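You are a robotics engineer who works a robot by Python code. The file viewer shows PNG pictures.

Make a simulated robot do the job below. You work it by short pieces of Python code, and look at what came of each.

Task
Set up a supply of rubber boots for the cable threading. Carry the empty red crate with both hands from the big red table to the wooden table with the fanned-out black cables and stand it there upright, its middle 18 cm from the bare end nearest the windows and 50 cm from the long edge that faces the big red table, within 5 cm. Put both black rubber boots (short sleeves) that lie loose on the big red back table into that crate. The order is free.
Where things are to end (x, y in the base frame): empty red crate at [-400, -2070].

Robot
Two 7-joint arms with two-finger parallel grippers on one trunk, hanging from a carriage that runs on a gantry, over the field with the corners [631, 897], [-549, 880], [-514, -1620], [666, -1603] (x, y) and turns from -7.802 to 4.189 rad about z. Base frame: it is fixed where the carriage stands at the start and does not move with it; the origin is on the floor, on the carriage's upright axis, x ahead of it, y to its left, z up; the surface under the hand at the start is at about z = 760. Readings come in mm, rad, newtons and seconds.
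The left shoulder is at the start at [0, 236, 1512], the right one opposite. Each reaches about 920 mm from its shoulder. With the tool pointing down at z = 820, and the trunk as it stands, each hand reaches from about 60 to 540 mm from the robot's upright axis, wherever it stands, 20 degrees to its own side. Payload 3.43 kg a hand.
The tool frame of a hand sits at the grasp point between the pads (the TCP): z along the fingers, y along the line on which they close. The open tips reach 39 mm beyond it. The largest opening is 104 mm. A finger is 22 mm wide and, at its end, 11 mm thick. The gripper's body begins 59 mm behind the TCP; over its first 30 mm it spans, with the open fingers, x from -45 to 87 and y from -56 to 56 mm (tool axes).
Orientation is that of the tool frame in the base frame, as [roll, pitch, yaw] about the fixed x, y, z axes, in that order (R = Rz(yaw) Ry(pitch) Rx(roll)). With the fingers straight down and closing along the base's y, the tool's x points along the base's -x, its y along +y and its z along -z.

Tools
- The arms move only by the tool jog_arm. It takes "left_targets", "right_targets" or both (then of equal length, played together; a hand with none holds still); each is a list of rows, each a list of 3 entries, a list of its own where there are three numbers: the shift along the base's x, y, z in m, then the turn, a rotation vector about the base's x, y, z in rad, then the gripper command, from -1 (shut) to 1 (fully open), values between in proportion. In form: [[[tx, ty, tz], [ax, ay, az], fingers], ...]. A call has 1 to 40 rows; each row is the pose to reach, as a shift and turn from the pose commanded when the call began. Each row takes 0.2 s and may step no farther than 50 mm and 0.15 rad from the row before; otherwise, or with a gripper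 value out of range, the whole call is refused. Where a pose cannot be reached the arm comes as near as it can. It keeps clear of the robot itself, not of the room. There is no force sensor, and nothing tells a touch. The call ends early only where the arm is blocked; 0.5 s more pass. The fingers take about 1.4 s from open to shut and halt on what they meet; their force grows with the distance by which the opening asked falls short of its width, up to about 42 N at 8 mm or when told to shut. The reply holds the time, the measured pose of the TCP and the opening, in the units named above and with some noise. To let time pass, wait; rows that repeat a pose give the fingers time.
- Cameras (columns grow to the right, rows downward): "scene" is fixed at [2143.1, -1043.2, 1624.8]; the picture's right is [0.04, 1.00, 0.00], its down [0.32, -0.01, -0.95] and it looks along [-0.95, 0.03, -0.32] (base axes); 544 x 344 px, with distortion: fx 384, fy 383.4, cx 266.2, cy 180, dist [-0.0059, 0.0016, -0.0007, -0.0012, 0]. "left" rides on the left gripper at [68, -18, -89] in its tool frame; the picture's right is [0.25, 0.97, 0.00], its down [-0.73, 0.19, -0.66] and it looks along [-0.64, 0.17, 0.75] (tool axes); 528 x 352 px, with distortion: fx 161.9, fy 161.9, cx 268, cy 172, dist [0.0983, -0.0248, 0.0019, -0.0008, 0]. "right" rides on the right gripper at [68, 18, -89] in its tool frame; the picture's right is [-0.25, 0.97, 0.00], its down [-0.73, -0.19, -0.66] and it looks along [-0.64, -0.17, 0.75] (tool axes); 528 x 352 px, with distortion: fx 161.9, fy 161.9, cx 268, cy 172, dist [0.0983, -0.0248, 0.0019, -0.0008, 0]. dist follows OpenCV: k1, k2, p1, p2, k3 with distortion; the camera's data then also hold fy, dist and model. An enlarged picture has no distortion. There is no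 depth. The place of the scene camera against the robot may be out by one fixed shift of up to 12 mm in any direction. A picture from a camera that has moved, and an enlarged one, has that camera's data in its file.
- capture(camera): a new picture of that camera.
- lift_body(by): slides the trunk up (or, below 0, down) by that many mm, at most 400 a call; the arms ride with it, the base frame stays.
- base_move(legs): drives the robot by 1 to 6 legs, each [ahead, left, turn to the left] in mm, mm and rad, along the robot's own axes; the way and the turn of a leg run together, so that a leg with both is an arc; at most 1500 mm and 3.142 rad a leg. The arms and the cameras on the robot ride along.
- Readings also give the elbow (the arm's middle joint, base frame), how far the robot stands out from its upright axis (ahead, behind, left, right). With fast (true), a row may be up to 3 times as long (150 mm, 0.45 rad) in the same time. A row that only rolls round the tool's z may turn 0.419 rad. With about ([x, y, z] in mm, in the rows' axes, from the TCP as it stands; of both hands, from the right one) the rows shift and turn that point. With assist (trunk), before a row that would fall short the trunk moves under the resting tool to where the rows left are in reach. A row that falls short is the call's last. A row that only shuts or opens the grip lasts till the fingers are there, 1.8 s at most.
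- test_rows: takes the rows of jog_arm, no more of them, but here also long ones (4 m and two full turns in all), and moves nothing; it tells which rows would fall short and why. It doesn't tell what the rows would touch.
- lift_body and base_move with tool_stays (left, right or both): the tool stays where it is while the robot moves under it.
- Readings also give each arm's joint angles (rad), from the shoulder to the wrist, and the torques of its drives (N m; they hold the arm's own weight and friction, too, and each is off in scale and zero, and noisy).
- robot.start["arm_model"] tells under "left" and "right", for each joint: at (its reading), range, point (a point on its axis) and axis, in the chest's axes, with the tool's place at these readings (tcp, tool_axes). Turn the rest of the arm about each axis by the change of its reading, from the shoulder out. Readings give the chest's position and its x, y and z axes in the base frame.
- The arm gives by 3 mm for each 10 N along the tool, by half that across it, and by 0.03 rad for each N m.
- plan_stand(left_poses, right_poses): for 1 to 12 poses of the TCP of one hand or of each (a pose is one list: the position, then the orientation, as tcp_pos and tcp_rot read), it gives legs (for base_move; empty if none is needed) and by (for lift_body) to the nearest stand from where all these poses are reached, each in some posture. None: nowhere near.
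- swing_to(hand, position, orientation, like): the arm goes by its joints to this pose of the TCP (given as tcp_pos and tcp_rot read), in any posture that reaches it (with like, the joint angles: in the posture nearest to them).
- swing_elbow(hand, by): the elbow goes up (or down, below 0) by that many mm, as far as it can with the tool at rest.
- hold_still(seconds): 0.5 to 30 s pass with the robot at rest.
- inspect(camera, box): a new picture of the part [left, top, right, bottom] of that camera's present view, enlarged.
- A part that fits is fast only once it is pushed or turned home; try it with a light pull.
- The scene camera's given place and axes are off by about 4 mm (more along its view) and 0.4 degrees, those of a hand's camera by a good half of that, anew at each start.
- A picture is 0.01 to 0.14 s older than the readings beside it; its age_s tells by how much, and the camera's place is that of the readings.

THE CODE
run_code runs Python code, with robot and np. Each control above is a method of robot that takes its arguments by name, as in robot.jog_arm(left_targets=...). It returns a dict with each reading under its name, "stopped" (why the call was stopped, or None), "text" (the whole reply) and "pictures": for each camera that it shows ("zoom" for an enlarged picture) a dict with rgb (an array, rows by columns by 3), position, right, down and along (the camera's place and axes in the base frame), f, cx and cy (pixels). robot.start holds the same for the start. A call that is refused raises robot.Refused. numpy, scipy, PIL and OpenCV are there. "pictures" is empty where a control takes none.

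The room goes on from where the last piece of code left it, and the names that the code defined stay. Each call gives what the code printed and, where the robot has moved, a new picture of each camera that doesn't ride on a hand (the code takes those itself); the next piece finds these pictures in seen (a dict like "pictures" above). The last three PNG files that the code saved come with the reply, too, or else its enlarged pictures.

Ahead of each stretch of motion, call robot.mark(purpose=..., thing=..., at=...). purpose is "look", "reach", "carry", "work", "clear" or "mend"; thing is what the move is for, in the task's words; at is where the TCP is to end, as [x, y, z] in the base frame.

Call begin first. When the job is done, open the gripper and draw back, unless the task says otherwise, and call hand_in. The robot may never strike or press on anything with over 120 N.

Request:
begin()

```text
The code runs in /workdir/runs/start0.
time_s: 0.0
left_tcp_pos: [395.8, -76.0, 1138.1]
left_tcp_rot: [3.138, -0.002, 3.141]
left_finger_gap: 104.0
left_joint angles: [-0.667, 0.01, 0.726, 1.196, 0.988, -2.505, 1.655]
left_joint torques: [-1.5, 14.3, 14.94, 8.24, 0.12, 0.23, -0.28]
left_elbow: [108.4, 148.3, 1256.5]
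right_tcp_pos: [402.6, -447.3, 1211.3]
right_tcp_rot: [-3.141, 0.0, 3.141]
right_finger_gap: 104.1
right_joint angles: [0.485, -0.278, 1.166, 1.171, 1.847, 2.861, 1.361]
right_joint torques: [0.08, 13.78, 16.46, 8.61, 0.0, 0.06, -0.04]
right_elbow: [93.4, -285.3, 1282.1]
trunk travel left (down, up): [-525.0, 115.0]
robot x, y, heading: [2.4, 3.6, -0.0]
stands out: [458.0, 128.0, 335.0, 514.0]
chest position: [-0.2, -0.4, 1512.7]
chest axes: [[1.0, 0.0, 0.0], [0.0, 1.0, 0.0], [0.0, 0.0, 1.0]]
at 0 s; pictures: scene
```

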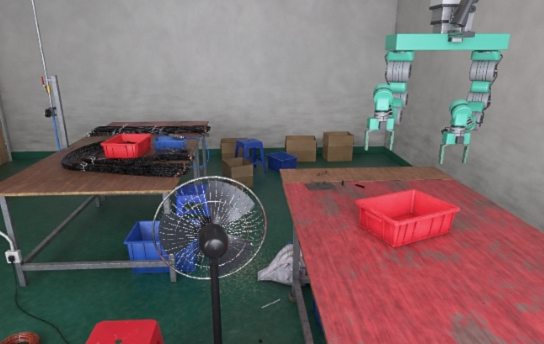

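```python
from PIL import Image
import cv2, json
print({k:v for k,v in robot.start.items() if k not in('pictures','text')})
def save(p,name,s=1):
    im=Image.fromarray(p['rgb'])
    if s!=1: im=im.resize((int(im.width*s),int(im.height*s)),Image.LANCZOS)
    im.save(name)
r=robot.capture(camera='scene'); sc=r['pictures']['scene']; save(sc,'scene.png',3)
print({k:v for k,v in sc.items() if k!='rgb'})
r=robot.capture(camera='left'); L0=r['pictures']['left']; save(L0,'l.png',2)
print({k:v for k,v in L0.items() if k!='rgb'})
r=robot.capture(camera='right'); R0=r['pictures']['right']; save(R0,'r.png',2)
```

```text
{'stopped': None, 'time_s': 0.0, 'left_tcp_pos': [395.8, -76.0, 1138.1], 'left_tcp_rot': [3.138, -0.002, 3.141], 'left_finger_gap': 104.0, 'left_joint angles': [-0.667, 0.01, 0.726, 1.196, 0.988, -2.505, 1.655], 'left_joint torques': [-1.5, 14.3, 14.94, 8.24, 0.12, 0.23, -0.28], 'left_elbow': [108.4, 148.3, 1256.5], 'right_tcp_pos': [402.6, -447.3, 1211.3], 'right_tcp_rot': [-3.141, 0.0, 3.141], 'right_finger_gap': 104.1, 'right_joint angles': [0.485, -0.278, 1.166, 1.171, 1.847, 2.861, 1.361], 'right_joint torques': [0.08, 13.78, 16.46, 8.61, 0.0, 0.06, -0.04], 'right_elbow': [93.4, -285.3, 1282.1], 'trunk travel left (down, up)': [-525.0, 115.0], 'robot x, y, heading': [2.4, 3.6, -0.0], 'stands out': [458.0, 128.0, 335.0, 514.0], 'chest position': [-0.2, -0.4, 1512.7], 'chest axes': [[1.0, 0.0, 0.0], [0.0, 1.0, 0.0], [0.0, 0.0, 1.0]], 'arm_model': {'left': {'at': [-0.66654, 0.0096, 0.72588, 1.19555, 0.98768, -2.50437, 1.65405], 'range': [[-1.8675, 1.8675], [-1.15192, 2.16421], [-0.45379, 1.65806], [0.03491, 2.56563], [-2.86234, 2.86234], [-2.86234, 2.86234], [-3.00197, 3.00197]], 'point': [[0.0, 235.9, 102.8], [0.0, 235.9, 0.0], [1.2, 234.9, -161.7], [108.4, 150.7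, -256.4], [207.4, 72.8, -249.0], [395.8, -75.4, -158.7], [395.8, -75.4, -228.7]], 'axis': [[0.0, 0.0, 1.0], [-0.6183, -0.786, 0.0], [-0.6183, -0.786, 0.0], [-0.6183, -0.786, 0.0], [-0.7355, 0.5786, -0.3526], [-0.863, 0.0722, 0.5], [-0.0002, 0.0001, 1.0]], 'slides': [False, False, False, False, False, False, False], 'tcp': [395.8, -75.4, -373.2], 'tool_axes': [[-1.0, 0.0002, -0.0002], [0.0002, 1.0, -0.0001], [0.0002, -0.0001, -1.0]]}, 'right': {'at': [0.48573, -0.27663, 1.16553, 1.17164, 1.84708, 2.86007, 1.36153], 'range': [[-1.8675, 1.8675], [-1.15192, 2.16421], [-0.45379, 1.65806], [0.03491, 2.56563], [-2.86234, 2.86234], [-2.86234, 2.86234], [-3.00197, 3.00197]], 'point': [[0.0, -235.9, 102.8], [0.0, -235.9, 0.0], [-39.1, -215.3, -155.5], [92.9, -284.9, -228.3], [202.5, -342.8, -204.7], [402.4, -448.3, -84.3], [402.4, -448.3, -154.3]], 'axis': [[0.0, 0.0, -1.0], [-0.4669, -0.8843, 0.0], [-0.4669, -0.8843, 0.0], [-0.4669, -0.8843, 0.0], [0.7804, -0.412, 0.4703], [0.8471, -0.1801, -0.4999], [0.0003, 0.0001, -1.0]], 'slides': [False, False, False, False, False, False, False], 'tcp': [402.4, -448.3, -298.8], 'tool_axes': [[-1.0, 0.0002, -0.0003], [0.0002, 1.0, 0.0001], [0.0003, 0.0001, -1.0]]}}}
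{'position': array([ 2143.1, -1043.2,  1624.8]), 'right': array([0.0367, 0.9993, 0.    ]), 'down': array([ 0.3184, -0.0117, -0.9479]), 'along': array([-0.9473,  0.0348, -0.3186]), 'f': 384.0, 'cx': 266.2, 'cy': 180.0, 'fy': 383.4, 'dist': array([-0.0059,  0.0016, -0.0007, -0.0012,  0.    ]), 'model': 'radial', 'age_s': 0.099}
{'position': array([ 327.5,  -92.2, 1228.7]), 'right': array([-2.518e-01,  9.678e-01, -8.000e-04]), 'down': array([0.7287, 0.1902, 0.6579]), 'along': array([ 0.6368,  0.165 , -0.7531]), 'f': 161.9, 'cx': 268.0, 'cy': 172.0, 'fy': 161.9, 'dist': array([ 0.0983, -0.0248,  0.0019, -0.0008,  0.    ]), 'model': 'radial', 'age_s': 0.088}
at 0 s; pictures: scene.png, l.png, r.png
```

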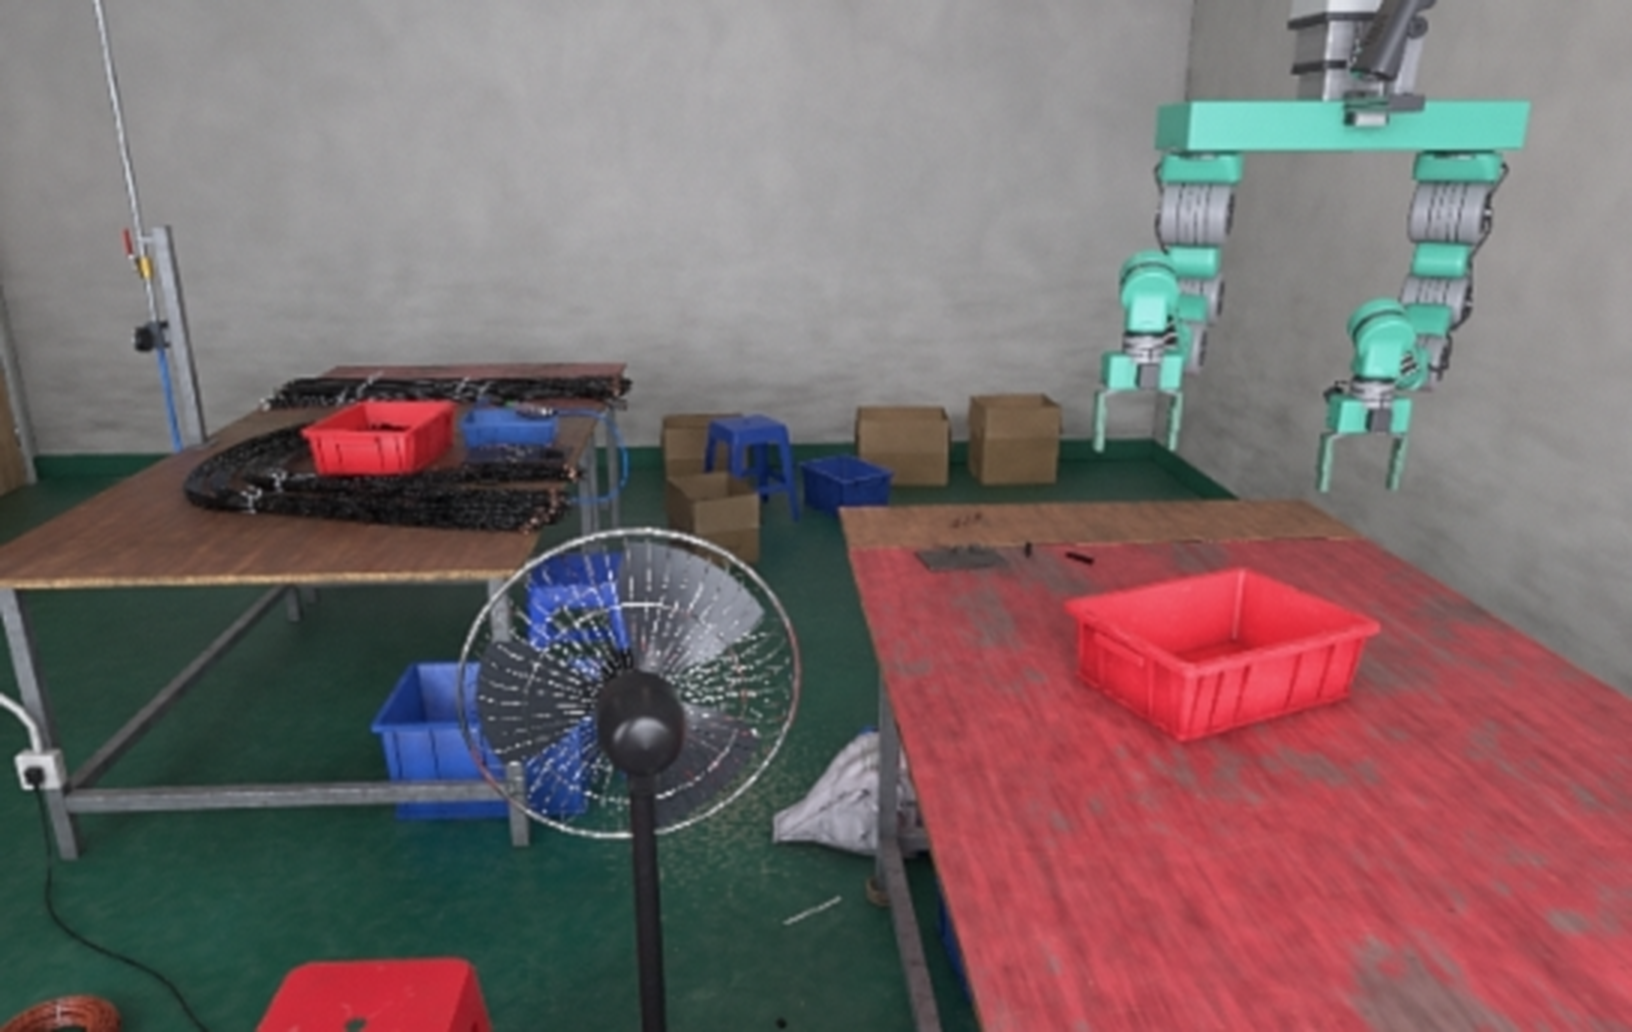

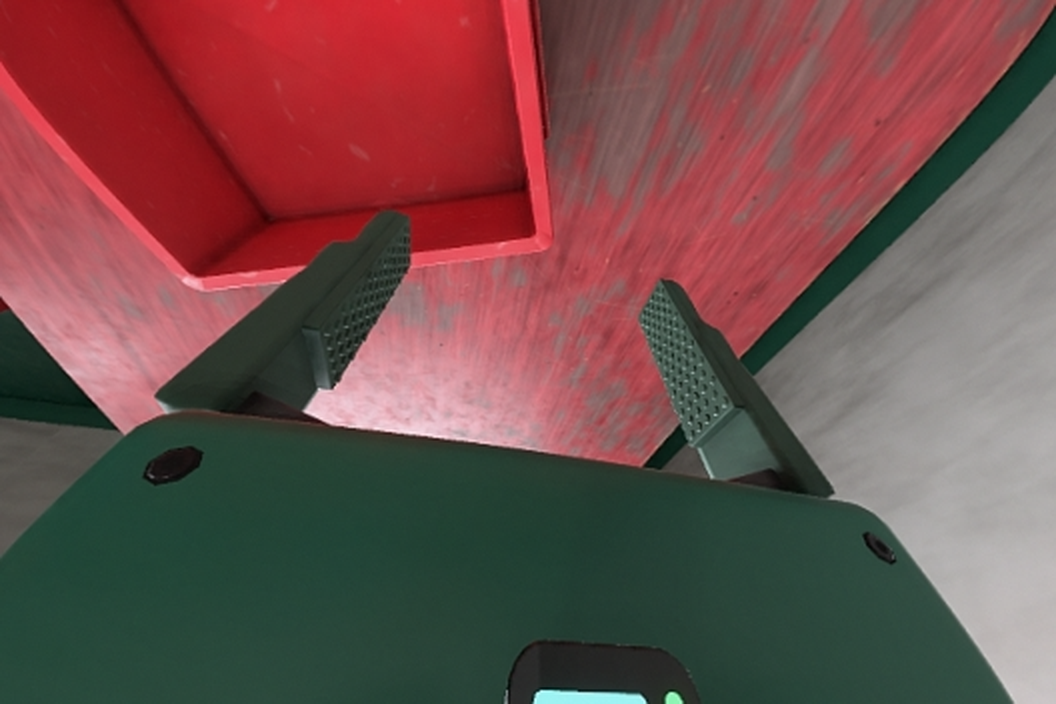

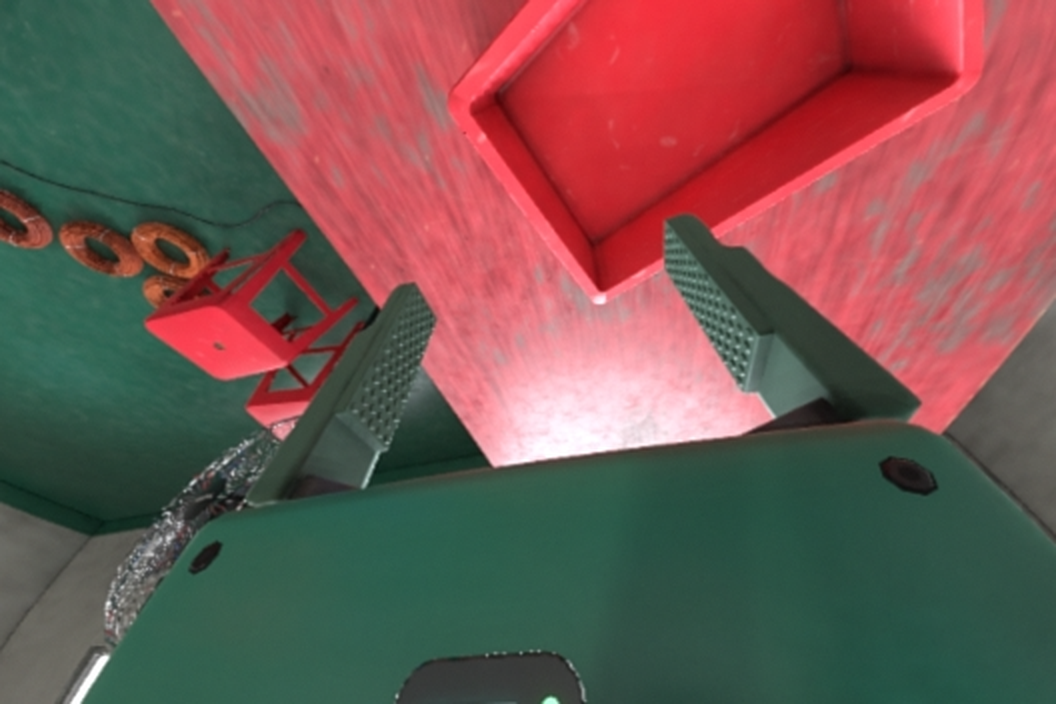

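```python
def zoom(cam,box,name):
    r=robot.inspect(camera=cam,box=box); p=r['pictures']['zoom']; save(p,name); 
    print(name,p['rgb'].shape,{k:v for k,v in p.items() if k!='rgb'})
    return p
Zb=zoom('scene',[295,160,385,200],'zb.png')
Zc=zoom('scene',[345,180,470,255],'zc.png')
Zt=zoom('scene',[0,105,220,215],'zt.png')
```

```text
zb.png (346, 544, 3) {'position': array([ 2143.1, -1043.2,  1624.8]), 'right': array([0.0367, 0.9993, 0.    ]), 'down': array([ 0.3184, -0.0117, -0.9479]), 'along': array([-0.9473,  0.0348, -0.3186]), 'f': 2316.4, 'cx': -173.8, 'cy': 172.5, 'age_s': 0.099}
zc.png (346, 544, 3) {'position': array([ 2143.1, -1043.2,  1624.8]), 'right': array([0.0367, 0.9993, 0.    ]), 'down': array([ 0.3184, -0.0117, -0.9479]), 'along': array([-0.9473,  0.0348, -0.3186]), 'f': 1661.7, 'cx': -341.5, 'cy': 9.5, 'age_s': 0.099}
zt.png (346, 544, 3) {'position': array([ 2143.1, -1043.2,  1624.8]), 'right': array([0.0367, 0.9993, 0.    ]), 'down': array([ 0.3184, -0.0117, -0.9479]), 'along': array([-0.9473,  0.0348, -0.3186]), 'f': 949.0, 'cx': 658.0, 'cy': 222.1, 'age_s': 0.099}
at 0 s; pictures: zb.png, zc.png, zt.png
```

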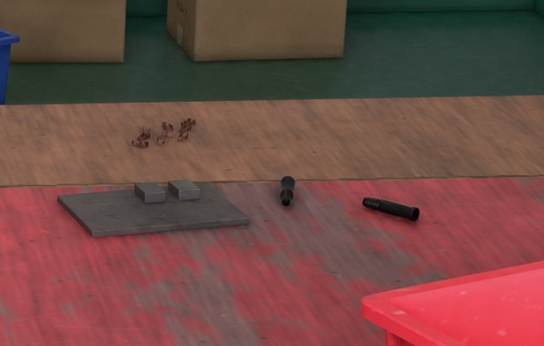

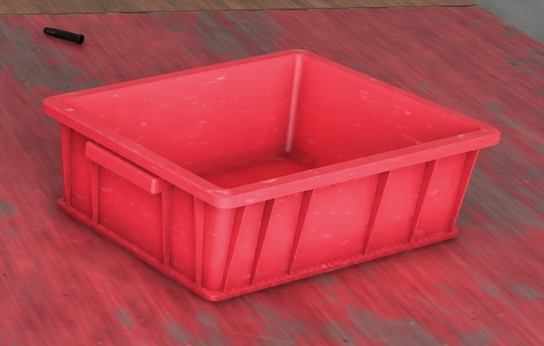

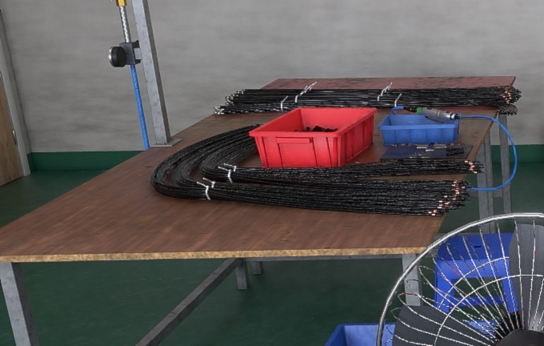

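```python
def ray(p,u,v):
    f=p['f']; fy=p.get('fy',f)
    if 'dist' in p:
        K=np.array([[f,0,p['cx']],[0,fy,p['cy']],[0,0,1.]])
        x,y=cv2.undistortPointsIter(np.array([[[u,v]]],float),K,np.array(p['dist'],float),None,None,(cv2.TERM_CRITERIA_COUNT|cv2.TERM_CRITERIA_EPS,100,1e-9))[0,0]
    else:
        x=(u-p['cx'])/f; y=(v-p['cy'])/fy
    d=np.array(p['along'])+x*np.array(p['right'])+y*np.array(p['down'])
    return np.array(p['position'],float),d/np.linalg.norm(d)
def onz(p,u,v,z):
    o,d=ray(p,u,v); return o+d*(z-o[2])/d[2]
def proj(p,P):
    q=np.array(P,float)-p['position']; c=np.array([q@p['right'],q@p['down'],q@p['along']])
    f=p['f']; fy=p.get('fy',f)
    K=np.array([[f,0,p['cx']],[0,fy,p['cy']],[0,0,1.]])
    return cv2.projectPoints(c[None],np.zeros(3),np.zeros(3),K,np.array(p.get('dist',np.zeros(5)),float))[0][0,0]
def tri(obs):
    A=np.zeros((3,3));b=np.zeros(3);rs=[]
    for p,u,v in obs:
        o,d=ray(p,u,v);M=np.eye(3)-np.outer(d,d);A+=M;b+=M@o;rs.append((o,M))
    X=np.linalg.solve(A,b); return X,[round(float(np.linalg.norm(M@(X-o))),1) for o,M in rs]
np.set_printoptions(precision=1,suppress=True)
for n,uv in dict(b1a=(288,181),b1b=(286,201),b2a=(364,202),b2b=(417,214)).items(): print(n,onz(Zb,*uv,768))
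for n,uv in dict(p1=(57,198),p2=(94,237),p3=(250,224)).items(): print(n,onz(Zb,*uv,760))
print('base corners')
for uv in [(57,207),(213,302),(459,236)]: print(onz(Zc,*uv,760))
for z in (860,870,880,890):
    print(z,[onz(Zc,*uv,z) for uv in [(42,100),(226,196),(502,131),(300,49)]])
print('tri',tri([(Zc,226,196),(R0,300,150)]),tri([(Zc,502,131),(R0,489,42),(L0,275,124)]), tri([(Zc,42,100),(R0,225,49)]),tri([(Zc,226,196),(R0,300,150),(L0,97,143)]))
print('table', [onz(Zt,*uv,760) for uv in [(0,257),(420,247),(490,120),(150,148)]])
print('red table',[onz(sc,u/3,v/3,760) for u,v in [(840,507),(850,548),(980,1030),(1305,500),(1360,538),(1630,690)]])
Zt2=zoom('scene',[0,150,110,220],'zt2.png');Zt3=zoom('scene',[110,140,220,210],'zt3.png')
Zb2=zoom('scene',[330,170,375,200],'zb2.png')
```

```text
b1a [-354.4 -420.8  768. ]
b1b [-285.4 -438.7  768. ]
b2a [-278.9 -352.3  768. ]
b2b [-237.1 -304.2  768. ]
p1 [-327.9 -690.4  760. ]
p2 [-198.6 -667.2  760. ]
p3 [-233.6 -489.8  760. ]
base corners
[ 337.  -495.6  760. ]
[ 577.2 -390.8  760. ]
[431.6 -49.4 760. ]
860 [array([ 239.5, -496.2,  860. ]), array([ 525.2, -368.8,  860. ]), array([358. ,  23.8, 860. ]), array([  68. , -100.9,  860. ])]
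870 [array([ 264.4, -503.4,  870. ]), array([ 546.4, -377.6,  870. ]), array([381.4,   9.9, 870. ]), array([  95.2, -113.2,  870. ])]
880 [array([ 289.3, -510.5,  880. ]), array([ 567.5, -386.4,  880. ]), array([404.7,  -4.1, 880. ]), array([ 122.3, -125.5,  880. ])]
890 [array([ 314.2, -517.7,  890. ]), array([ 588.7, -395.2,  890. ]), array([428.1, -18. , 890. ]), array([ 149.4, -137.9,  890. ])]
tri (array([ 614.1, -406.3,  902. ]), [0.5, 0.5]) (array([468.4, -43. , 904.2]), [3.2, 4.9, 2.4]) (array([ 347.3, -523. ,  901.9]), [4.1, 4.1]) (array([ 615.5, -405.3,  901.1]), [1.6, 1.6, 2.6])
table [array([ -208.2, -2654.3,   760. ]), array([ -244.2, -1587.4,   760. ]), array([-1801.5, -1605.5,   760. ]), array([-1363.7, -2808.3,   760. ])]
red table [array([-691.4, -832.3,  760. ]), array([-365.8, -832.3,  760. ]), array([1180.2, -818.8,  760. ]), array([-708.9,  396.6,  760. ]), array([-392.8,  383.9,  760. ]), array([428.1, 437. , 760. ])]
zt2.png (346, 544, 3) {'position': array([ 2143.1, -1043.2,  1624.8]), 'right': array([0., 1., 0.]), 'down': array([ 0.3, -0. , -0.9]), 'along': array([-0.9,  0. , -0.3]), 'f': 1889.8, 'cx': 1311.2, 'cy': 147.4, 'age_s': 0.099}
zt3.png (346, 544, 3) {'position': array([ 2143.1, -1043.2,  1624.8]), 'right': array([0., 1., 0.]), 'down': array([ 0.3, -0. , -0.9]), 'along': array([-0.9,  0. , -0.3]), 'f': 1892.1, 'cx': 770.1, 'cy': 197.4, 'age_s': 0.099}
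zb2.png (346, 544, 3) {'position': array([ 2143.1, -1043.2,  1624.8]), 'right': array([0., 1., 0.]), 'down': array([ 0.3, -0. , -0.9]), 'along': array([-0.9,  0. , -0.3]), 'f': 4414.8, 'cx': -721.3, 'cy': 115.1, 'age_s': 0.099}
at 0 s; pictures: zt2.png, zt3.png, zb2.png
```

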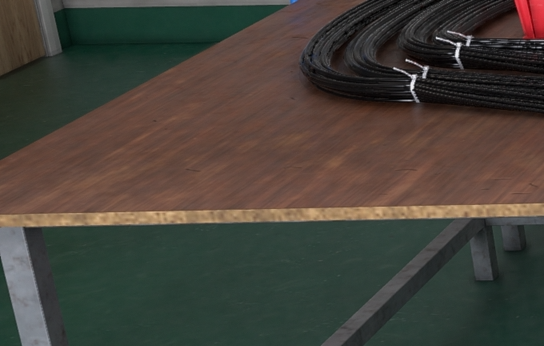

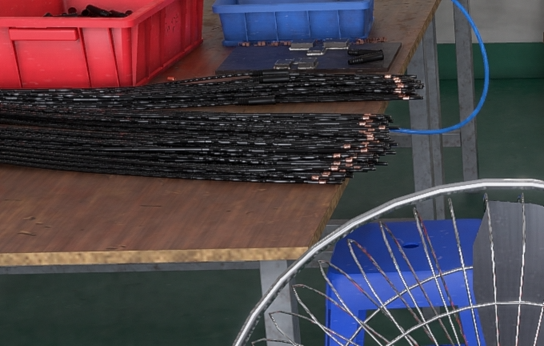

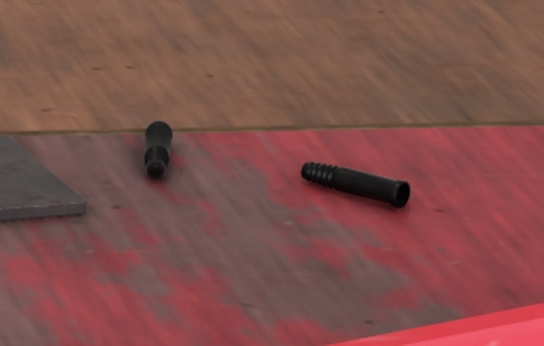

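```python
from scipy.spatial.transform import Rotation as Rot
def Rm(rpy): return Rot.from_euler('xyz',rpy).as_matrix()
def onplane(p,u,v,P0,n):
    o,d=ray(p,u,v); return o+d*((np.array(P0)-o)@n)/(d@n)
s=robot.start; T=np.array(s['left_tcp_pos']); R=Rm(s['left_tcp_rot'])
for uv,sg in [((409,222),1),((410,265),1),((331,388),1),((322,333),1),((662,282),-1),((640,318),-1),((692,445),-1),((733,410),-1)]:
    X=onplane(L0,uv[0]/2,uv[1]/2,T+R@np.array([0,-sg*52,0]),R[:,1]); print(uv,R.T@(X-T))
print('feet',onz(sc,68/3,857/3,0),onz(sc,520/3,845/3,0))
print('cables',[onz(Zt3,*uv,760) for uv in [(0,166),(320,184)]],onz(Zt2,410,103,760))
print('edge',[onz(Zt2,*uv,760) for uv in [(0,215),(543,204)]],[onz(Zt3,*uv,760) for uv in [(0,253),(305,247),(345,185),(440,0)]])
print('fan',tri([(sc,213,237),(R0,100,255)]))
Za=zoom('right',[210,10,340,170],'a.png'); Zb_=zoom('left',[220,40,320,140],'b.png'); Zc_=zoom('scene',[375,205,420,250],'c.png')
```

```text
(409, 222) [  8.  -52.   38.2]
(410, 265) [-11.4 -52.   39. ]
(331, 388) [-10.9 -52.  -31.1]
(322, 333) [  7.7 -52.  -30. ]
(662, 282) [13.2 52.  29.5]
(640, 318) [-6.1 52.  29.8]
(692, 445) [ -6.   52.  -34.6]
(733, 410) [ 12.7  52.  -35.3]
feet [ -327.3 -2729.4     0. ] [ -340.9 -1641.5     0. ]
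cables [array([ -619.5, -2104.6,   760. ]), array([ -514. , -1605.6,   760. ])] [ -694.4 -2331.6   760. ]
edge [array([ -215.4, -2659.8,   760. ]), array([ -231.3, -1969.7,   760. ])] [array([ -235.4, -1972.4,   760. ]), array([ -243.9, -1574.9,   760. ]), array([ -508. , -1568.2,   760. ]), array([-1741.6, -1587.6,   760. ])]
fan (array([  836.2, -1207.3,   985.8]), [25.6, 25.6])
a.png (354, 528, 3) {'position': array([ 334.6, -430.4, 1302.1]), 'right': array([0.3, 1. , 0. ]), 'down': array([ 0.7, -0.2,  0.7]), 'along': array([ 0.6, -0.2, -0.8]), 'f': 381.0, 'cx': 248.0, 'cy': 358.8, 'age_s': 0.097}
b.png (354, 528, 3) {'position': array([ 327.5,  -92.2, 1228.7]), 'right': array([-0.3,  1. , -0. ]), 'down': array([0.7, 0.2, 0.7]), 'along': array([ 0.6,  0.2, -0.8]), 'f': 606.7, 'cx': 256.3, 'cy': 472.8, 'age_s': 0.088}
c.png (346, 544, 3) {'position': array([ 2143.1, -1043.2,  1624.8]), 'right': array([0., 1., 0.]), 'down': array([ 0.3, -0. , -0.9]), 'along': array([-0.9,  0. , -0.3]), 'f': 2935.0, 'cx': -734.0, 'cy': -191.9, 'age_s': 0.099}
at 0 s; pictures: a.png, b.png, c.png
```

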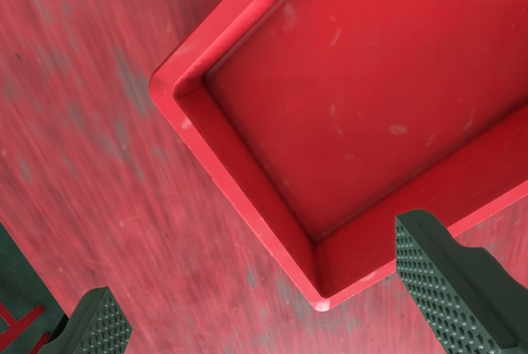

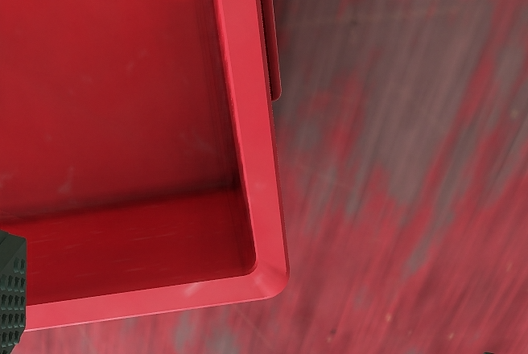

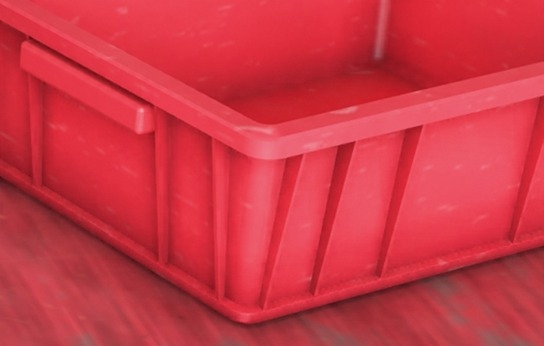

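```python
print('B in',tri([(Za,323,297),(L0,201/2,277/2)]), 'C in',tri([(Zb_,256,272),(R0,962/2,75/2)]))
print('B bot',tri([(Za,315,243),(L0,270/2,219/2)]), 'C bot',tri([(Zb_,240,188),(R0,851/2,69/2)]))
for z in (895,900,905):
    print(z,'Ain',onz(Za,174,95,z),'Bin',onz(Za,323,297,z),'Cin',onz(Zb_,256,272,z),'Aout',onz(Za,150,82,z),'Bout',onz(Za,323,311,z),'Cout',onz(Zb_,288,295,z))
def down(h):  # tool orientation with the fingers down; h = heading that the hand faces
    return Rot.from_euler('z',h).as_matrix()@Rm([np.pi,0,np.pi])
def rpy(R): return Rot.from_matrix(R).as_euler('xyz').tolist()
def pose(p,h): return list(map(float,p))+rpy(down(h))
c=np.array([408,-283.]); h=np.radians(-68); l=np.array([-np.sin(h),np.cos(h)])
r=robot.plan_stand(left_poses=[pose([*(c+140*l),885],h)],right_poses=[pose([*(c-140*l),885],h)]); print(r['text'])
r=robot.plan_stand(left_poses=[pose([-258,-328,803],np.radians(-131))],right_poses=[pose([-320,-430,803],np.radians(-15))]); print(r['text'])
```

```text
B in (array([ 611. , -403.5,  887.4]), [1.9, 1.9]) C in (array([461.7, -57.5, 894.5]), [1.9, 1.9])
B bot (array([ 590.8, -396. ,  768.3]), [1.1, 1.1]) C bot (array([458.4, -70.6, 765.9]), [0.5, 0.5])
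895 Ain [ 362.6 -505.3  895. ] Bin [ 603.7 -404.4  895. ] Cin [463.5 -57.3 895. ] Aout [ 348.6 -521.9  895. ] Bout [ 624.5 -407.   895. ] Cout [472.2 -35.8 895. ]
900 Ain [ 362.2 -504.3  900. ] Bin [ 600.4 -404.7  900. ] Cin [461.5 -57.8 900. ] Aout [ 348.4 -520.8  900. ] Bout [ 620.9 -407.3  900. ] Cout [470.  -36.7 900. ]
905 Ain [ 361.9 -503.4  905. ] Bin [ 597.1 -405.   905. ] Cin [459.4 -58.3 905. ] Aout [ 348.2 -519.6  905. ] Bout [ 617.4 -407.6  905. ] Cout [467.8 -37.5 905. ]
legs: [[150.0, -150.0, 0.0]]
by: -200.0
legs: [[-225.0, -300.0, 0.0]]
by: 0.0
at 0 s; pictures: scene
```

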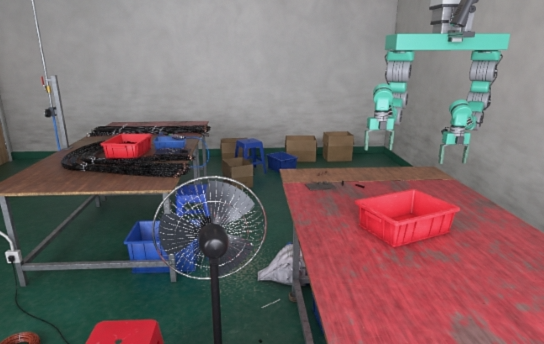

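```python
from scipy.optimize import least_squares
AM=robot.start['arm_model']
def fk(side,q):
    m=AM[side]; R=np.eye(3); t=np.zeros(3); pts=[]
    for i in range(7):
        a=np.array(m['axis'][i]);a=a/np.linalg.norm(a);p=np.array(m['point'][i])
        pts.append(R@p+t)
        Ri=Rot.from_rotvec(a*(q[i]-m['at'][i])).as_matrix()
        t=t+R@(p-Ri@p); R=R@Ri
    return R@np.array(m['tcp'])+t, R@np.array(m['tool_axes']).T, np.array(pts)
def ik(side,p,R,q0):
    m=AM[side]; rg=np.array(m['range']); q0=np.clip(q0,rg[:,0]+1e-3,rg[:,1]-1e-3)
    def f(q):
        P,Q,_=fk(side,q); return np.r_[P-p,200*Rot.from_matrix(Q@R.T).as_rotvec(),1.0*(q-q0)]
    s=least_squares(f,q0,bounds=(rg[:,0],rg[:,1])); return s.x,np.linalg.norm(s.fun[:6])
np.set_printoptions(precision=2,suppress=True)
for side,p,hh in [('left',(400,-60,800),-63),('right',(471,-156,800),53),('left',(460,140,885),0),('right',(460,-140,885),0),('left',(460,140,1000),0),('left',(460,30,812),0),('right',(460,-30,812),0)]:
    for dz in (0,-100):
        q,e=ik(side,np.array(p)-[0,0,1512+dz],down(np.radians(hh)),np.array(AM[side]['at'])); print(side,p,dz,q,round(e,1))
```

```text
left (400, -60, 800) 0 [-0.64  0.64 -0.11  0.43  0.3  -1.12 -0.16] 0.1
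left (400, -60, 800) -100 [-0.64  0.19  0.26  0.92  0.49 -1.65  0.03] 0.0
right (471, -156, 800) 0 [-0.17  0.39  0.13  0.51  2.81  1.21  2.05] 0.0
right (471, -156, 800) -100 [-0.17  0.02  0.51  0.84  2.65  1.63  1.9 ] 0.0
left (460, 140, 885) 0 [-0.21  0.08  0.31  0.97  0.49 -1.62  0.69] 0.0
left (460, 140, 885) -100 [-0.21 -0.05  0.46  1.21  0.65 -1.99  0.86] 0.0
right (460, -140, 885) 0 [-0.21  0.03  0.45  0.85  2.67  1.59  2.88] 0.0
right (460, -140, 885) -100 [-0.21 -0.12  0.62  1.09  2.51  1.94  2.71] 0.0
left (460, 140, 1000) 0 [-0.21 -0.06  0.48  1.24  0.68 -2.04  0.89] 0.0
left (460, 140, 1000) -100 [-0.21 -0.09  0.62  1.36  0.93 -2.43  1.14] 0.0
left (460, 30, 812) 0 [-0.42  0.58 -0.05  0.48  0.33 -1.19  0.75] 0.1
left (460, 30, 812) -100 [-0.42  0.19  0.3   0.91  0.51 -1.68  0.93] 0.0
right (460, -30, 812) 0 [-0.37  0.59 -0.23  0.74  2.86  1.31  3.  ] 29.4
right (460, -30, 812) -100 [-0.41  0.42 -0.21  1.23  2.62  1.74  3.  ] 4.6
at 0 s; pictures: none, as the robot has not moved
```

```python
S=dict(robot.start)
def upd(r,show=True):
    global S
    S.update({k:v for k,v in r.items() if k not in('pictures','text')})
    if show:
        for k in ['stopped','time_s','left_tcp_pos','left_tcp_rot','left_finger_gap','right_tcp_pos','right_tcp_rot','right_finger_gap','robot x, y, heading','chest position']:
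            print(k,r.get(k),end='; ')
        print()
    return r
def leg_to(x,y,h):
    x0,y0,h0=S['robot x, y, heading']; th=h-h0
    d=np.array([[np.cos(h0),np.sin(h0)],[-np.sin(h0),np.cos(h0)]])@np.array([x-x0,y-y0])
    if abs(th)>1e-4:
        V=np.array([[np.sin(th),-(1-np.cos(th))],[1-np.cos(th),np.sin(th)]])/th; d=np.linalg.solve(V,d)
    return [float(d[0]),float(d[1]),float(th)]
def cap(cam,name=None,s=2):
    r=robot.capture(camera=cam); p=r['pictures'][cam]
    if name: save(p,name,s)
    return p
H1=np.radians(-67.5)
robot.mark(purpose='reach',thing='black rubber boots',at=[-258,-328,800])
lg=leg_to(-352,65,H1); print(lg)
upd(robot.base_move(legs=[lg]))
L1=cap('left','l.png'); R1=cap('right','r.png')
```

```text
[-348.5972561501053, -154.63021506310974, -1.1780972450961724]
stopped None; time_s 3.5; left_tcp_pos [-272.3, -333.4, 1138.0]; left_tcp_rot [-3.141, -0.001, 1.956]; left_finger_gap 104.0; right_tcp_pos [-615.8, -479.6, 1212.5]; right_tcp_rot [-3.141, -0.001, 1.957]; right_finger_gap 104.1; robot x, y, heading [-350.7, 66.8, -1.183]; chest position [-351.4, 60.7, 1510.7];
at 4 s; pictures: scene, l.png, r.png
```

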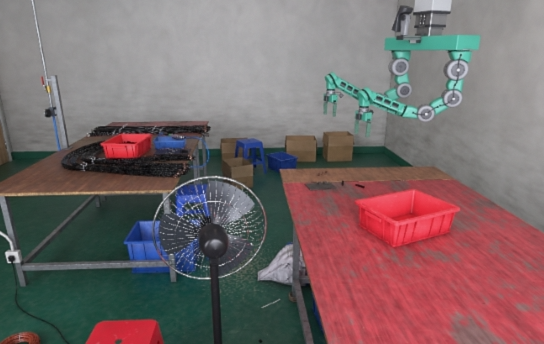

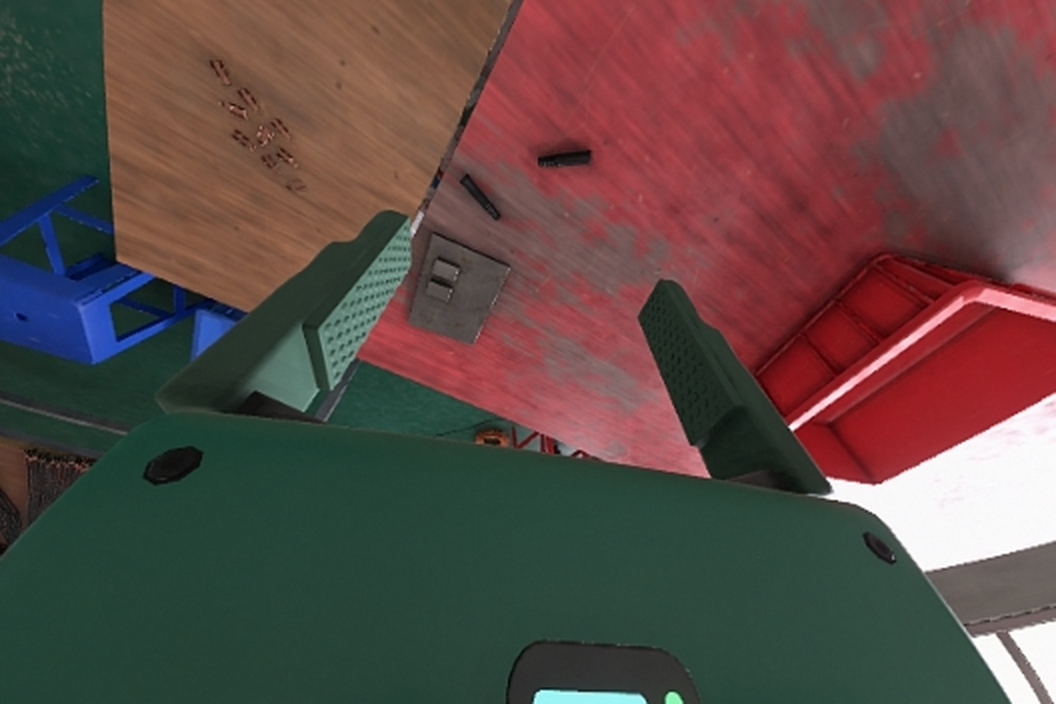

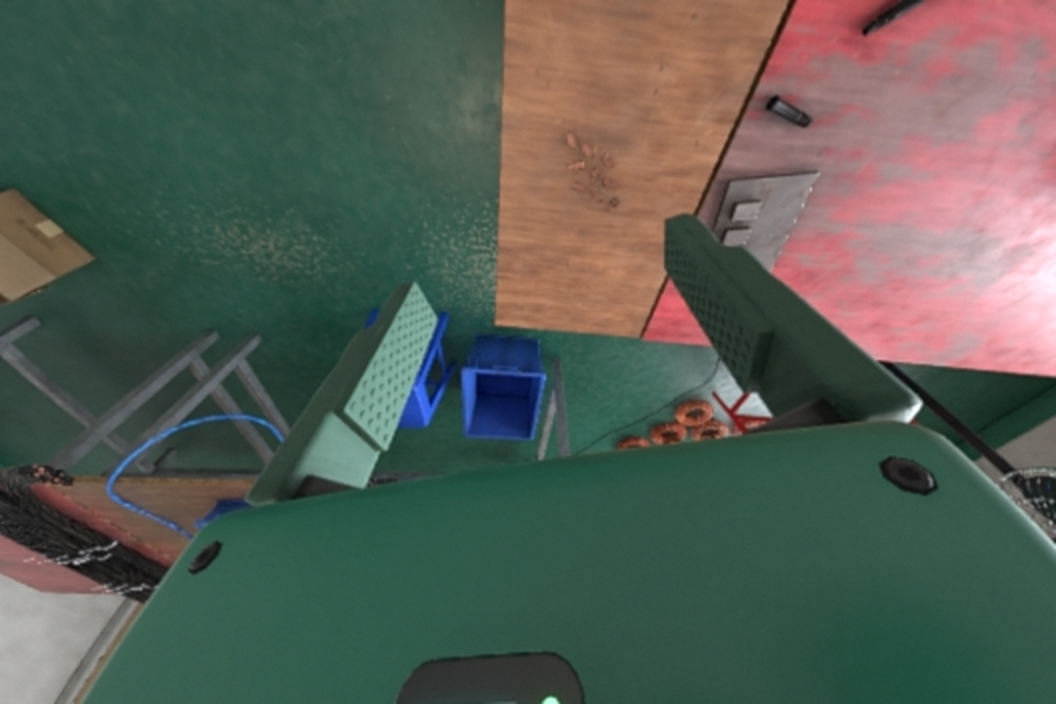

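```python
ZL=zoom('left',[195,60,305,180],'a.png'); ZR=zoom('right',[350,0,470,125],'b.png')
```

```text
a.png (354, 528, 3) {'position': array([-314.3, -277.6, 1227.4]), 'right': array([ 0.8,  0.6, -0. ]), 'down': array([ 0.45, -0.6 ,  0.66]), 'along': array([ 0.39, -0.53, -0.75]), 'f': 493.8, 'cx': 316.9, 'cy': 329.7, 'age_s': 0.108}
b.png (354, 528, 3) {'position': array([-625.1, -410.5, 1302.3]), 'right': array([ 0.99,  0.13, -0.  ]), 'down': array([ 0.1 , -0.75,  0.66]), 'along': array([ 0.08, -0.65, -0.75]), 'f': 493.1, 'cx': -135.8, 'cy': 487.2, 'age_s': 0.117}
at 4 s; pictures: a.png, b.png
```

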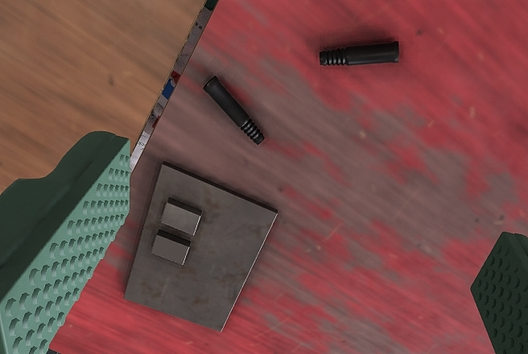

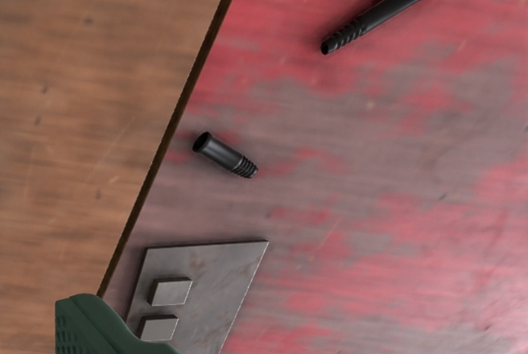

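```python
print('b1 wide',tri([(ZL,210,82),(ZR,202,142)]),tri([(ZL,210,82),(ZR,202,142),(Zb2,159,133)]))
print('b1 tip',tri([(ZL,260,140),(ZR,253,172)]),tri([(ZL,260,140),(ZR,253,172),(Zb2,156,170)]))
print('b2 tip',tri([(ZL,320,58),(ZR,325,48)]),tri([(ZL,320,58),(ZR,325,48),(Zb2,303,171)]))
print('b2 wide',tri([(ZL,399,52),(Zb2,402,194)]))
print('plate',tri([(ZL,278,210),(ZR,268,241)]),tri([(ZL,163,163),(ZR,146,248)]))
for z in (765,769,773): print(z,[onz(ZL,*uv,z) for uv in [(210,82),(260,140),(320,58),(399,52)]])
print('width',onz(ZL,375,44,769),onz(ZL,375,64,769),onz(ZL,397,41,769),onz(ZL,397,63,769))
```

```text
b1 wide (array([-317.37, -428.23,  765.41]), [0.4, 0.4]) (array([-320.59, -427.21,  776.15]), [4.0, 2.8, 2.7])
b1 tip (array([-256.25, -444.18,  764.6 ]), [1.1, 1.1]) (array([-260.28, -442.84,  774.52]), [3.5, 2.9, 2.3])
b2 tip (array([-252.23, -356.66,  762.62]), [0.8, 0.8]) (array([-256.92, -357.  ,  774.09]), [3.9, 3.0, 2.5])
b2 wide (array([-205.95, -314.06,  779.2 ]), [1.3, 1.3])
plate (array([-201.58, -496.45,  761.24]), [0.3, 0.3]) (array([-319.31, -520.21,  760.55]), [1.5, 1.5])
765 [array([-317.21, -428.71,  765.  ]), array([-255.79, -445.04,  765.  ]), array([-252.2 , -356.95,  765.  ]), array([-202.13, -313.97,  765.  ])]
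769 [array([-317.19, -427.4 ,  769.  ]), array([-256.3 , -443.59,  769.  ]), array([-252.74, -356.26,  769.  ]), array([-203.1 , -313.65,  769.  ])]
773 [array([-317.16, -426.09,  773.  ]), array([-256.8 , -442.14,  773.  ]), array([-253.27, -355.58,  773.  ]), array([-204.07, -313.34,  773.  ])]
width [-222.84 -321.12  769.  ] [-213.08 -332.28  769.  ] [-209.88 -308.75  769.  ] [-198.82 -320.69  769.  ]
at 4 s; pictures: none, as the robot has not moved
```

```python
G={'left':104.,'right':104.}
def cur(side): return np.array(S[side+'_tcp_pos'],float),Rm(S[side+'_tcp_rot'])
from scipy.interpolate import BSpline
def path(side,pts,R1=None,gap=None,rot_span=(0,1),gap_span=(0,1)):
    # smooth curve with pts as control points (ends are met), as a function of s in 0..1
    p0,R0_=cur(side); C=np.array([p0]+[np.array(p,float) for p in pts]); k=min(2,len(C)-1)
    t=np.r_[np.zeros(k),np.linspace(0,1,len(C)-k+1),np.ones(k)]; sp=BSpline(t,C,k)
    u=np.linspace(0,1,400); P=sp(u); d=np.r_[0,np.cumsum(np.linalg.norm(np.diff(P,axis=0),axis=1))]+u*1e-6; d/=d[-1]
    rv=np.zeros(3) if R1 is None else Rot.from_matrix(R1@R0_.T).as_rotvec()
    g0=G[side]; g1=g0 if gap is None else gap
    fr=lambda s,a: float(np.clip((s-a[0])/(a[1]-a[0]),0,1))
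    def f(s): return sp(np.interp(s,d,u))-p0, rv*fr(s,rot_span), g0+(g1-g0)*fr(s,gap_span)
    return f
def ease(t,a=0.3):
    v=1/(1-a)
    if t<a: return v*t*t/(2*a)
    if t>1-a: return 1-v*(1-t)**2/(2*a)
    return v*(t-a/2)
def rows(f,n,span=(0,1)):
    out=[]
    for i in range(1,n+1):
        t=np.clip((i/n-span[0])/(span[1]-span[0]),0,1); p,rv,g=f(ease(t))
        out.append([(p/1000).tolist(),rv.tolist(),float(np.clip(g/52-1,-1,1))])
    return out
def okrows(rs,step,rstep=0.145):
    P=np.array([[0,0,0]]+[r[0] for r in rs])*1000; Q=Rot.from_rotvec([[0,0,0]]+[r[1] for r in rs])
    return np.linalg.norm(np.diff(P,axis=0),axis=1).max()<=step and (Q[1:]*Q[:-1].inv()).magnitude().max()<=rstep
def plan(left=None,right=None,step=46,lspan=(0,1),rspan=(0,1),nmin=2):
    for n in range(nmin,41):
        a={}
        if left: a['left_targets']=rows(left,n,lspan)
        if right: a['right_targets']=rows(right,n,rspan)
        if all(okrows(v,step) for v in a.values()): return a
    raise Exception('too long')
def go(a,test=True):
    if test:
        t=robot.test_rows(**a); print('test:',t['text'][:400])
    r=robot.jog_arm(**a)
    for s_ in('left','right'):
        if s_+'_targets' in a: G[s_]=(a[s_+'_targets'][-1][2]+1)*52
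    return upd(r)
robot.mark(purpose='reach',thing='black rubber boot',at=[-228,-335,802])
upd(robot.lift_body(by=-100))
a=plan(left=path('left',[[-228,-335,930],[-228,-335,860]],down(np.radians(-139.4)),44),
       right=path('right',[[-440,-430,930]],down(np.radians(-15)),44))
print(len(a['left_targets'])); print(robot.test_rows(**a)['text'])
```

```text
stopped None; time_s 5.3; left_tcp_pos [-272.0, -332.8, 1039.1]; left_tcp_rot [-3.141, -0.001, 1.956]; left_finger_gap 104.0; right_tcp_pos [-615.5, -480.1, 1113.5]; right_tcp_rot [-3.141, -0.001, 1.957]; right_finger_gap 104.1; robot x, y, heading [-350.8, 66.9, -1.183]; chest position [-350.8, 60.0, 1413.5]; 
13
every row is in reach
at 5 s; pictures: scene
```

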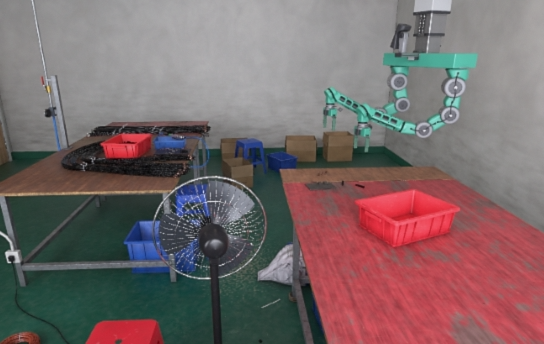

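```python
go(a,False)
L2=cap('left','l.png'); R2=cap('right','r.png')
print(proj(L2,[-228,-335,767]),proj(R2,[-287,-435.5,767]))
u,v=proj(L2,[-228,-335,767]); ZL2=zoom('left',[int(u-75),int(v-50),int(u+75),int(v+50)],'a.png')
```

```text
stopped None; time_s 8.7; left_tcp_pos [-228.2, -335.4, 858.8]; left_tcp_rot [3.142, 0.0, 0.709]; left_finger_gap 48.0; right_tcp_pos [-440.3, -430.2, 929.2]; right_tcp_rot [3.14, 0.0, 2.874]; right_finger_gap 47.9; robot x, y, heading [-350.8, 67.0, -1.183]; chest position [-350.3, 61.8, 1411.5]; 
[267.52 112.18] [302.98 167.41]
a.png (354, 528, 3) {'position': array([-187.9, -278.3,  948.1]), 'right': array([ 0.82, -0.57, -0.  ]), 'down': array([-0.43, -0.62,  0.66]), 'along': array([-0.37, -0.54, -0.75]), 'f': 580.9, 'cx': 267.0, 'cy': 385.4, 'age_s': 0.09}
at 9 s; pictures: scene, l.png, r.png, a.png
```

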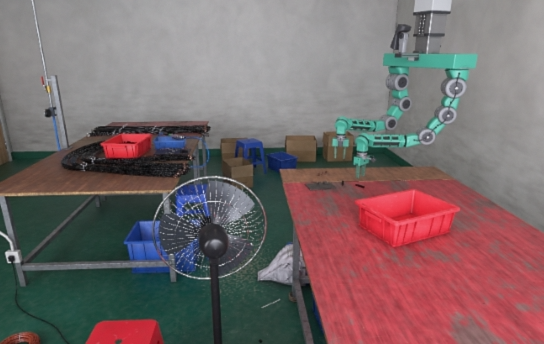

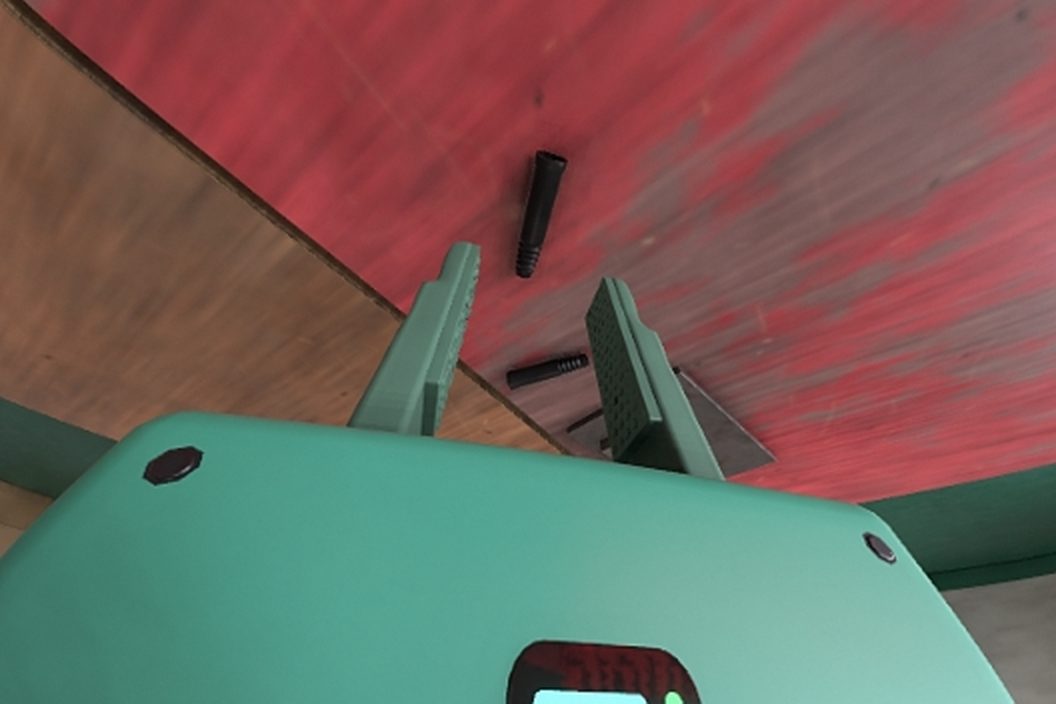

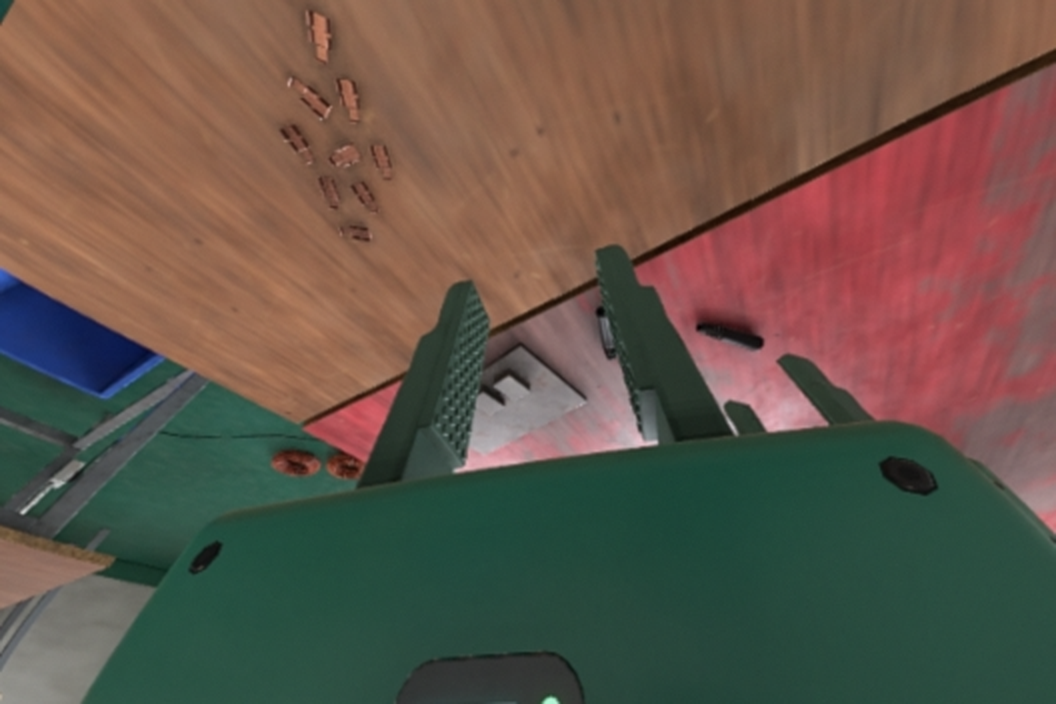

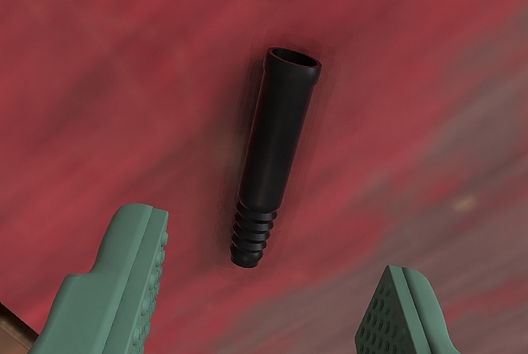

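```python
ZR2=zoom('right',[285,125,405,205],'b.png')
print('b2 wide',tri([(ZL2,295,57),(ZL,399,52)]),'tip',tri([(ZL2,245,260),(ZL,320,58)]))
for z in (763,767,771): print(z,onz(ZL2,295,57,z),onz(ZL2,245,260,z), np.linalg.norm(onz(ZL2,256,120,z)-onz(ZL2,304,129,z)))
print('b2 tip LR',tri([(ZL2,245,260),(R2,699/2,327/2)]),'wide',tri([(ZL2,295,57),(R2,760/2,343/2)]))
print('b1',tri([(L2,510/2,380/2),(ZL,210,82),(ZR,202,142)]),tri([(L2,586/2,360/2),(ZL,260,140),(ZR,253,172)]))
```

```text
b.png (354, 528, 3) {'position': array([-501.6, -393.3, 1019.3]), 'right': array([0.5 , 0.87, 0.  ]), 'down': array([ 0.65, -0.38,  0.66]), 'along': array([ 0.57, -0.33, -0.76]), 'f': 721.2, 'cx': -63.8, 'cy': 207.9, 'age_s': 0.098}
b2 wide (array([-202.67, -313.52,  766.73]), [0.3, 0.3]) tip (array([-252.12, -357.05,  764.39]), [0.0, 0.0])
763 [-203.08 -313.93  763.  ] [-252.61 -357.63  763.  ] 14.847278918049884
767 [-202.75 -313.16  767.  ] [-251.21 -355.92  767.  ] 14.526430102965067
771 [-202.42 -312.39  771.  ] [-249.81 -354.21  771.  ] 14.20558128788025
b2 tip LR (array([-251.37, -355.33,  767.04]), [0.6, 0.6]) wide (array([-203.21, -311.15,  769.02]), [1.7, 1.7])
b1 (array([-317.75, -428.05,  766.51]), [0.3, 0.6, 0.4]) (array([-256.32, -444.27,  765.23]), [0.5, 0.8, 1.3])
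at 9 s; pictures: b.png
```

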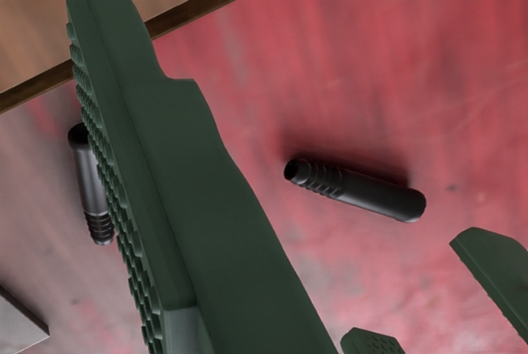

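```python
def grip(left=None,right=None):
    a={}
    if left is not None: a['left_targets']=[[[0,0,0],[0,0,0],float(left/52-1)]]
    if right is not None: a['right_targets']=[[[0,0,0],[0,0,0],float(right/52-1)]]
    return go(a,False)
robot.mark(purpose='reach',thing='black rubber boot',at=[-224,-332,802])
go(plan(left=path('left',[[-224.3,-332,801.3]],down(np.radians(-138.8))),step=22),False)
grip(left=5)
L3=cap('left','l.png')
```

```text
stopped None; time_s 10.0; left_tcp_pos [-224.1, -331.1, 801.9]; left_tcp_rot [3.141, -0.001, 0.719]; left_finger_gap 44.3; right_tcp_pos [-440.4, -429.9, 929.1]; right_tcp_rot [3.14, 0.0, 2.874]; right_finger_gap 44.3; robot x, y, heading [-350.8, 67.0, -1.183]; chest position [-350.3, 61.9, 1411.5]; 
stopped None; time_s 11.1; left_tcp_pos [-224.1, -331.3, 801.8]; left_tcp_rot [3.141, -0.001, 0.719]; left_finger_gap 6.0; right_tcp_pos [-440.4, -430.1, 929.1]; right_tcp_rot [3.14, 0.0, 2.874]; right_finger_gap 44.3; robot x, y, heading [-350.8, 67.0, -1.183]; chest position [-350.3, 61.8, 1411.5];
at 11 s; pictures: scene, l.png
```

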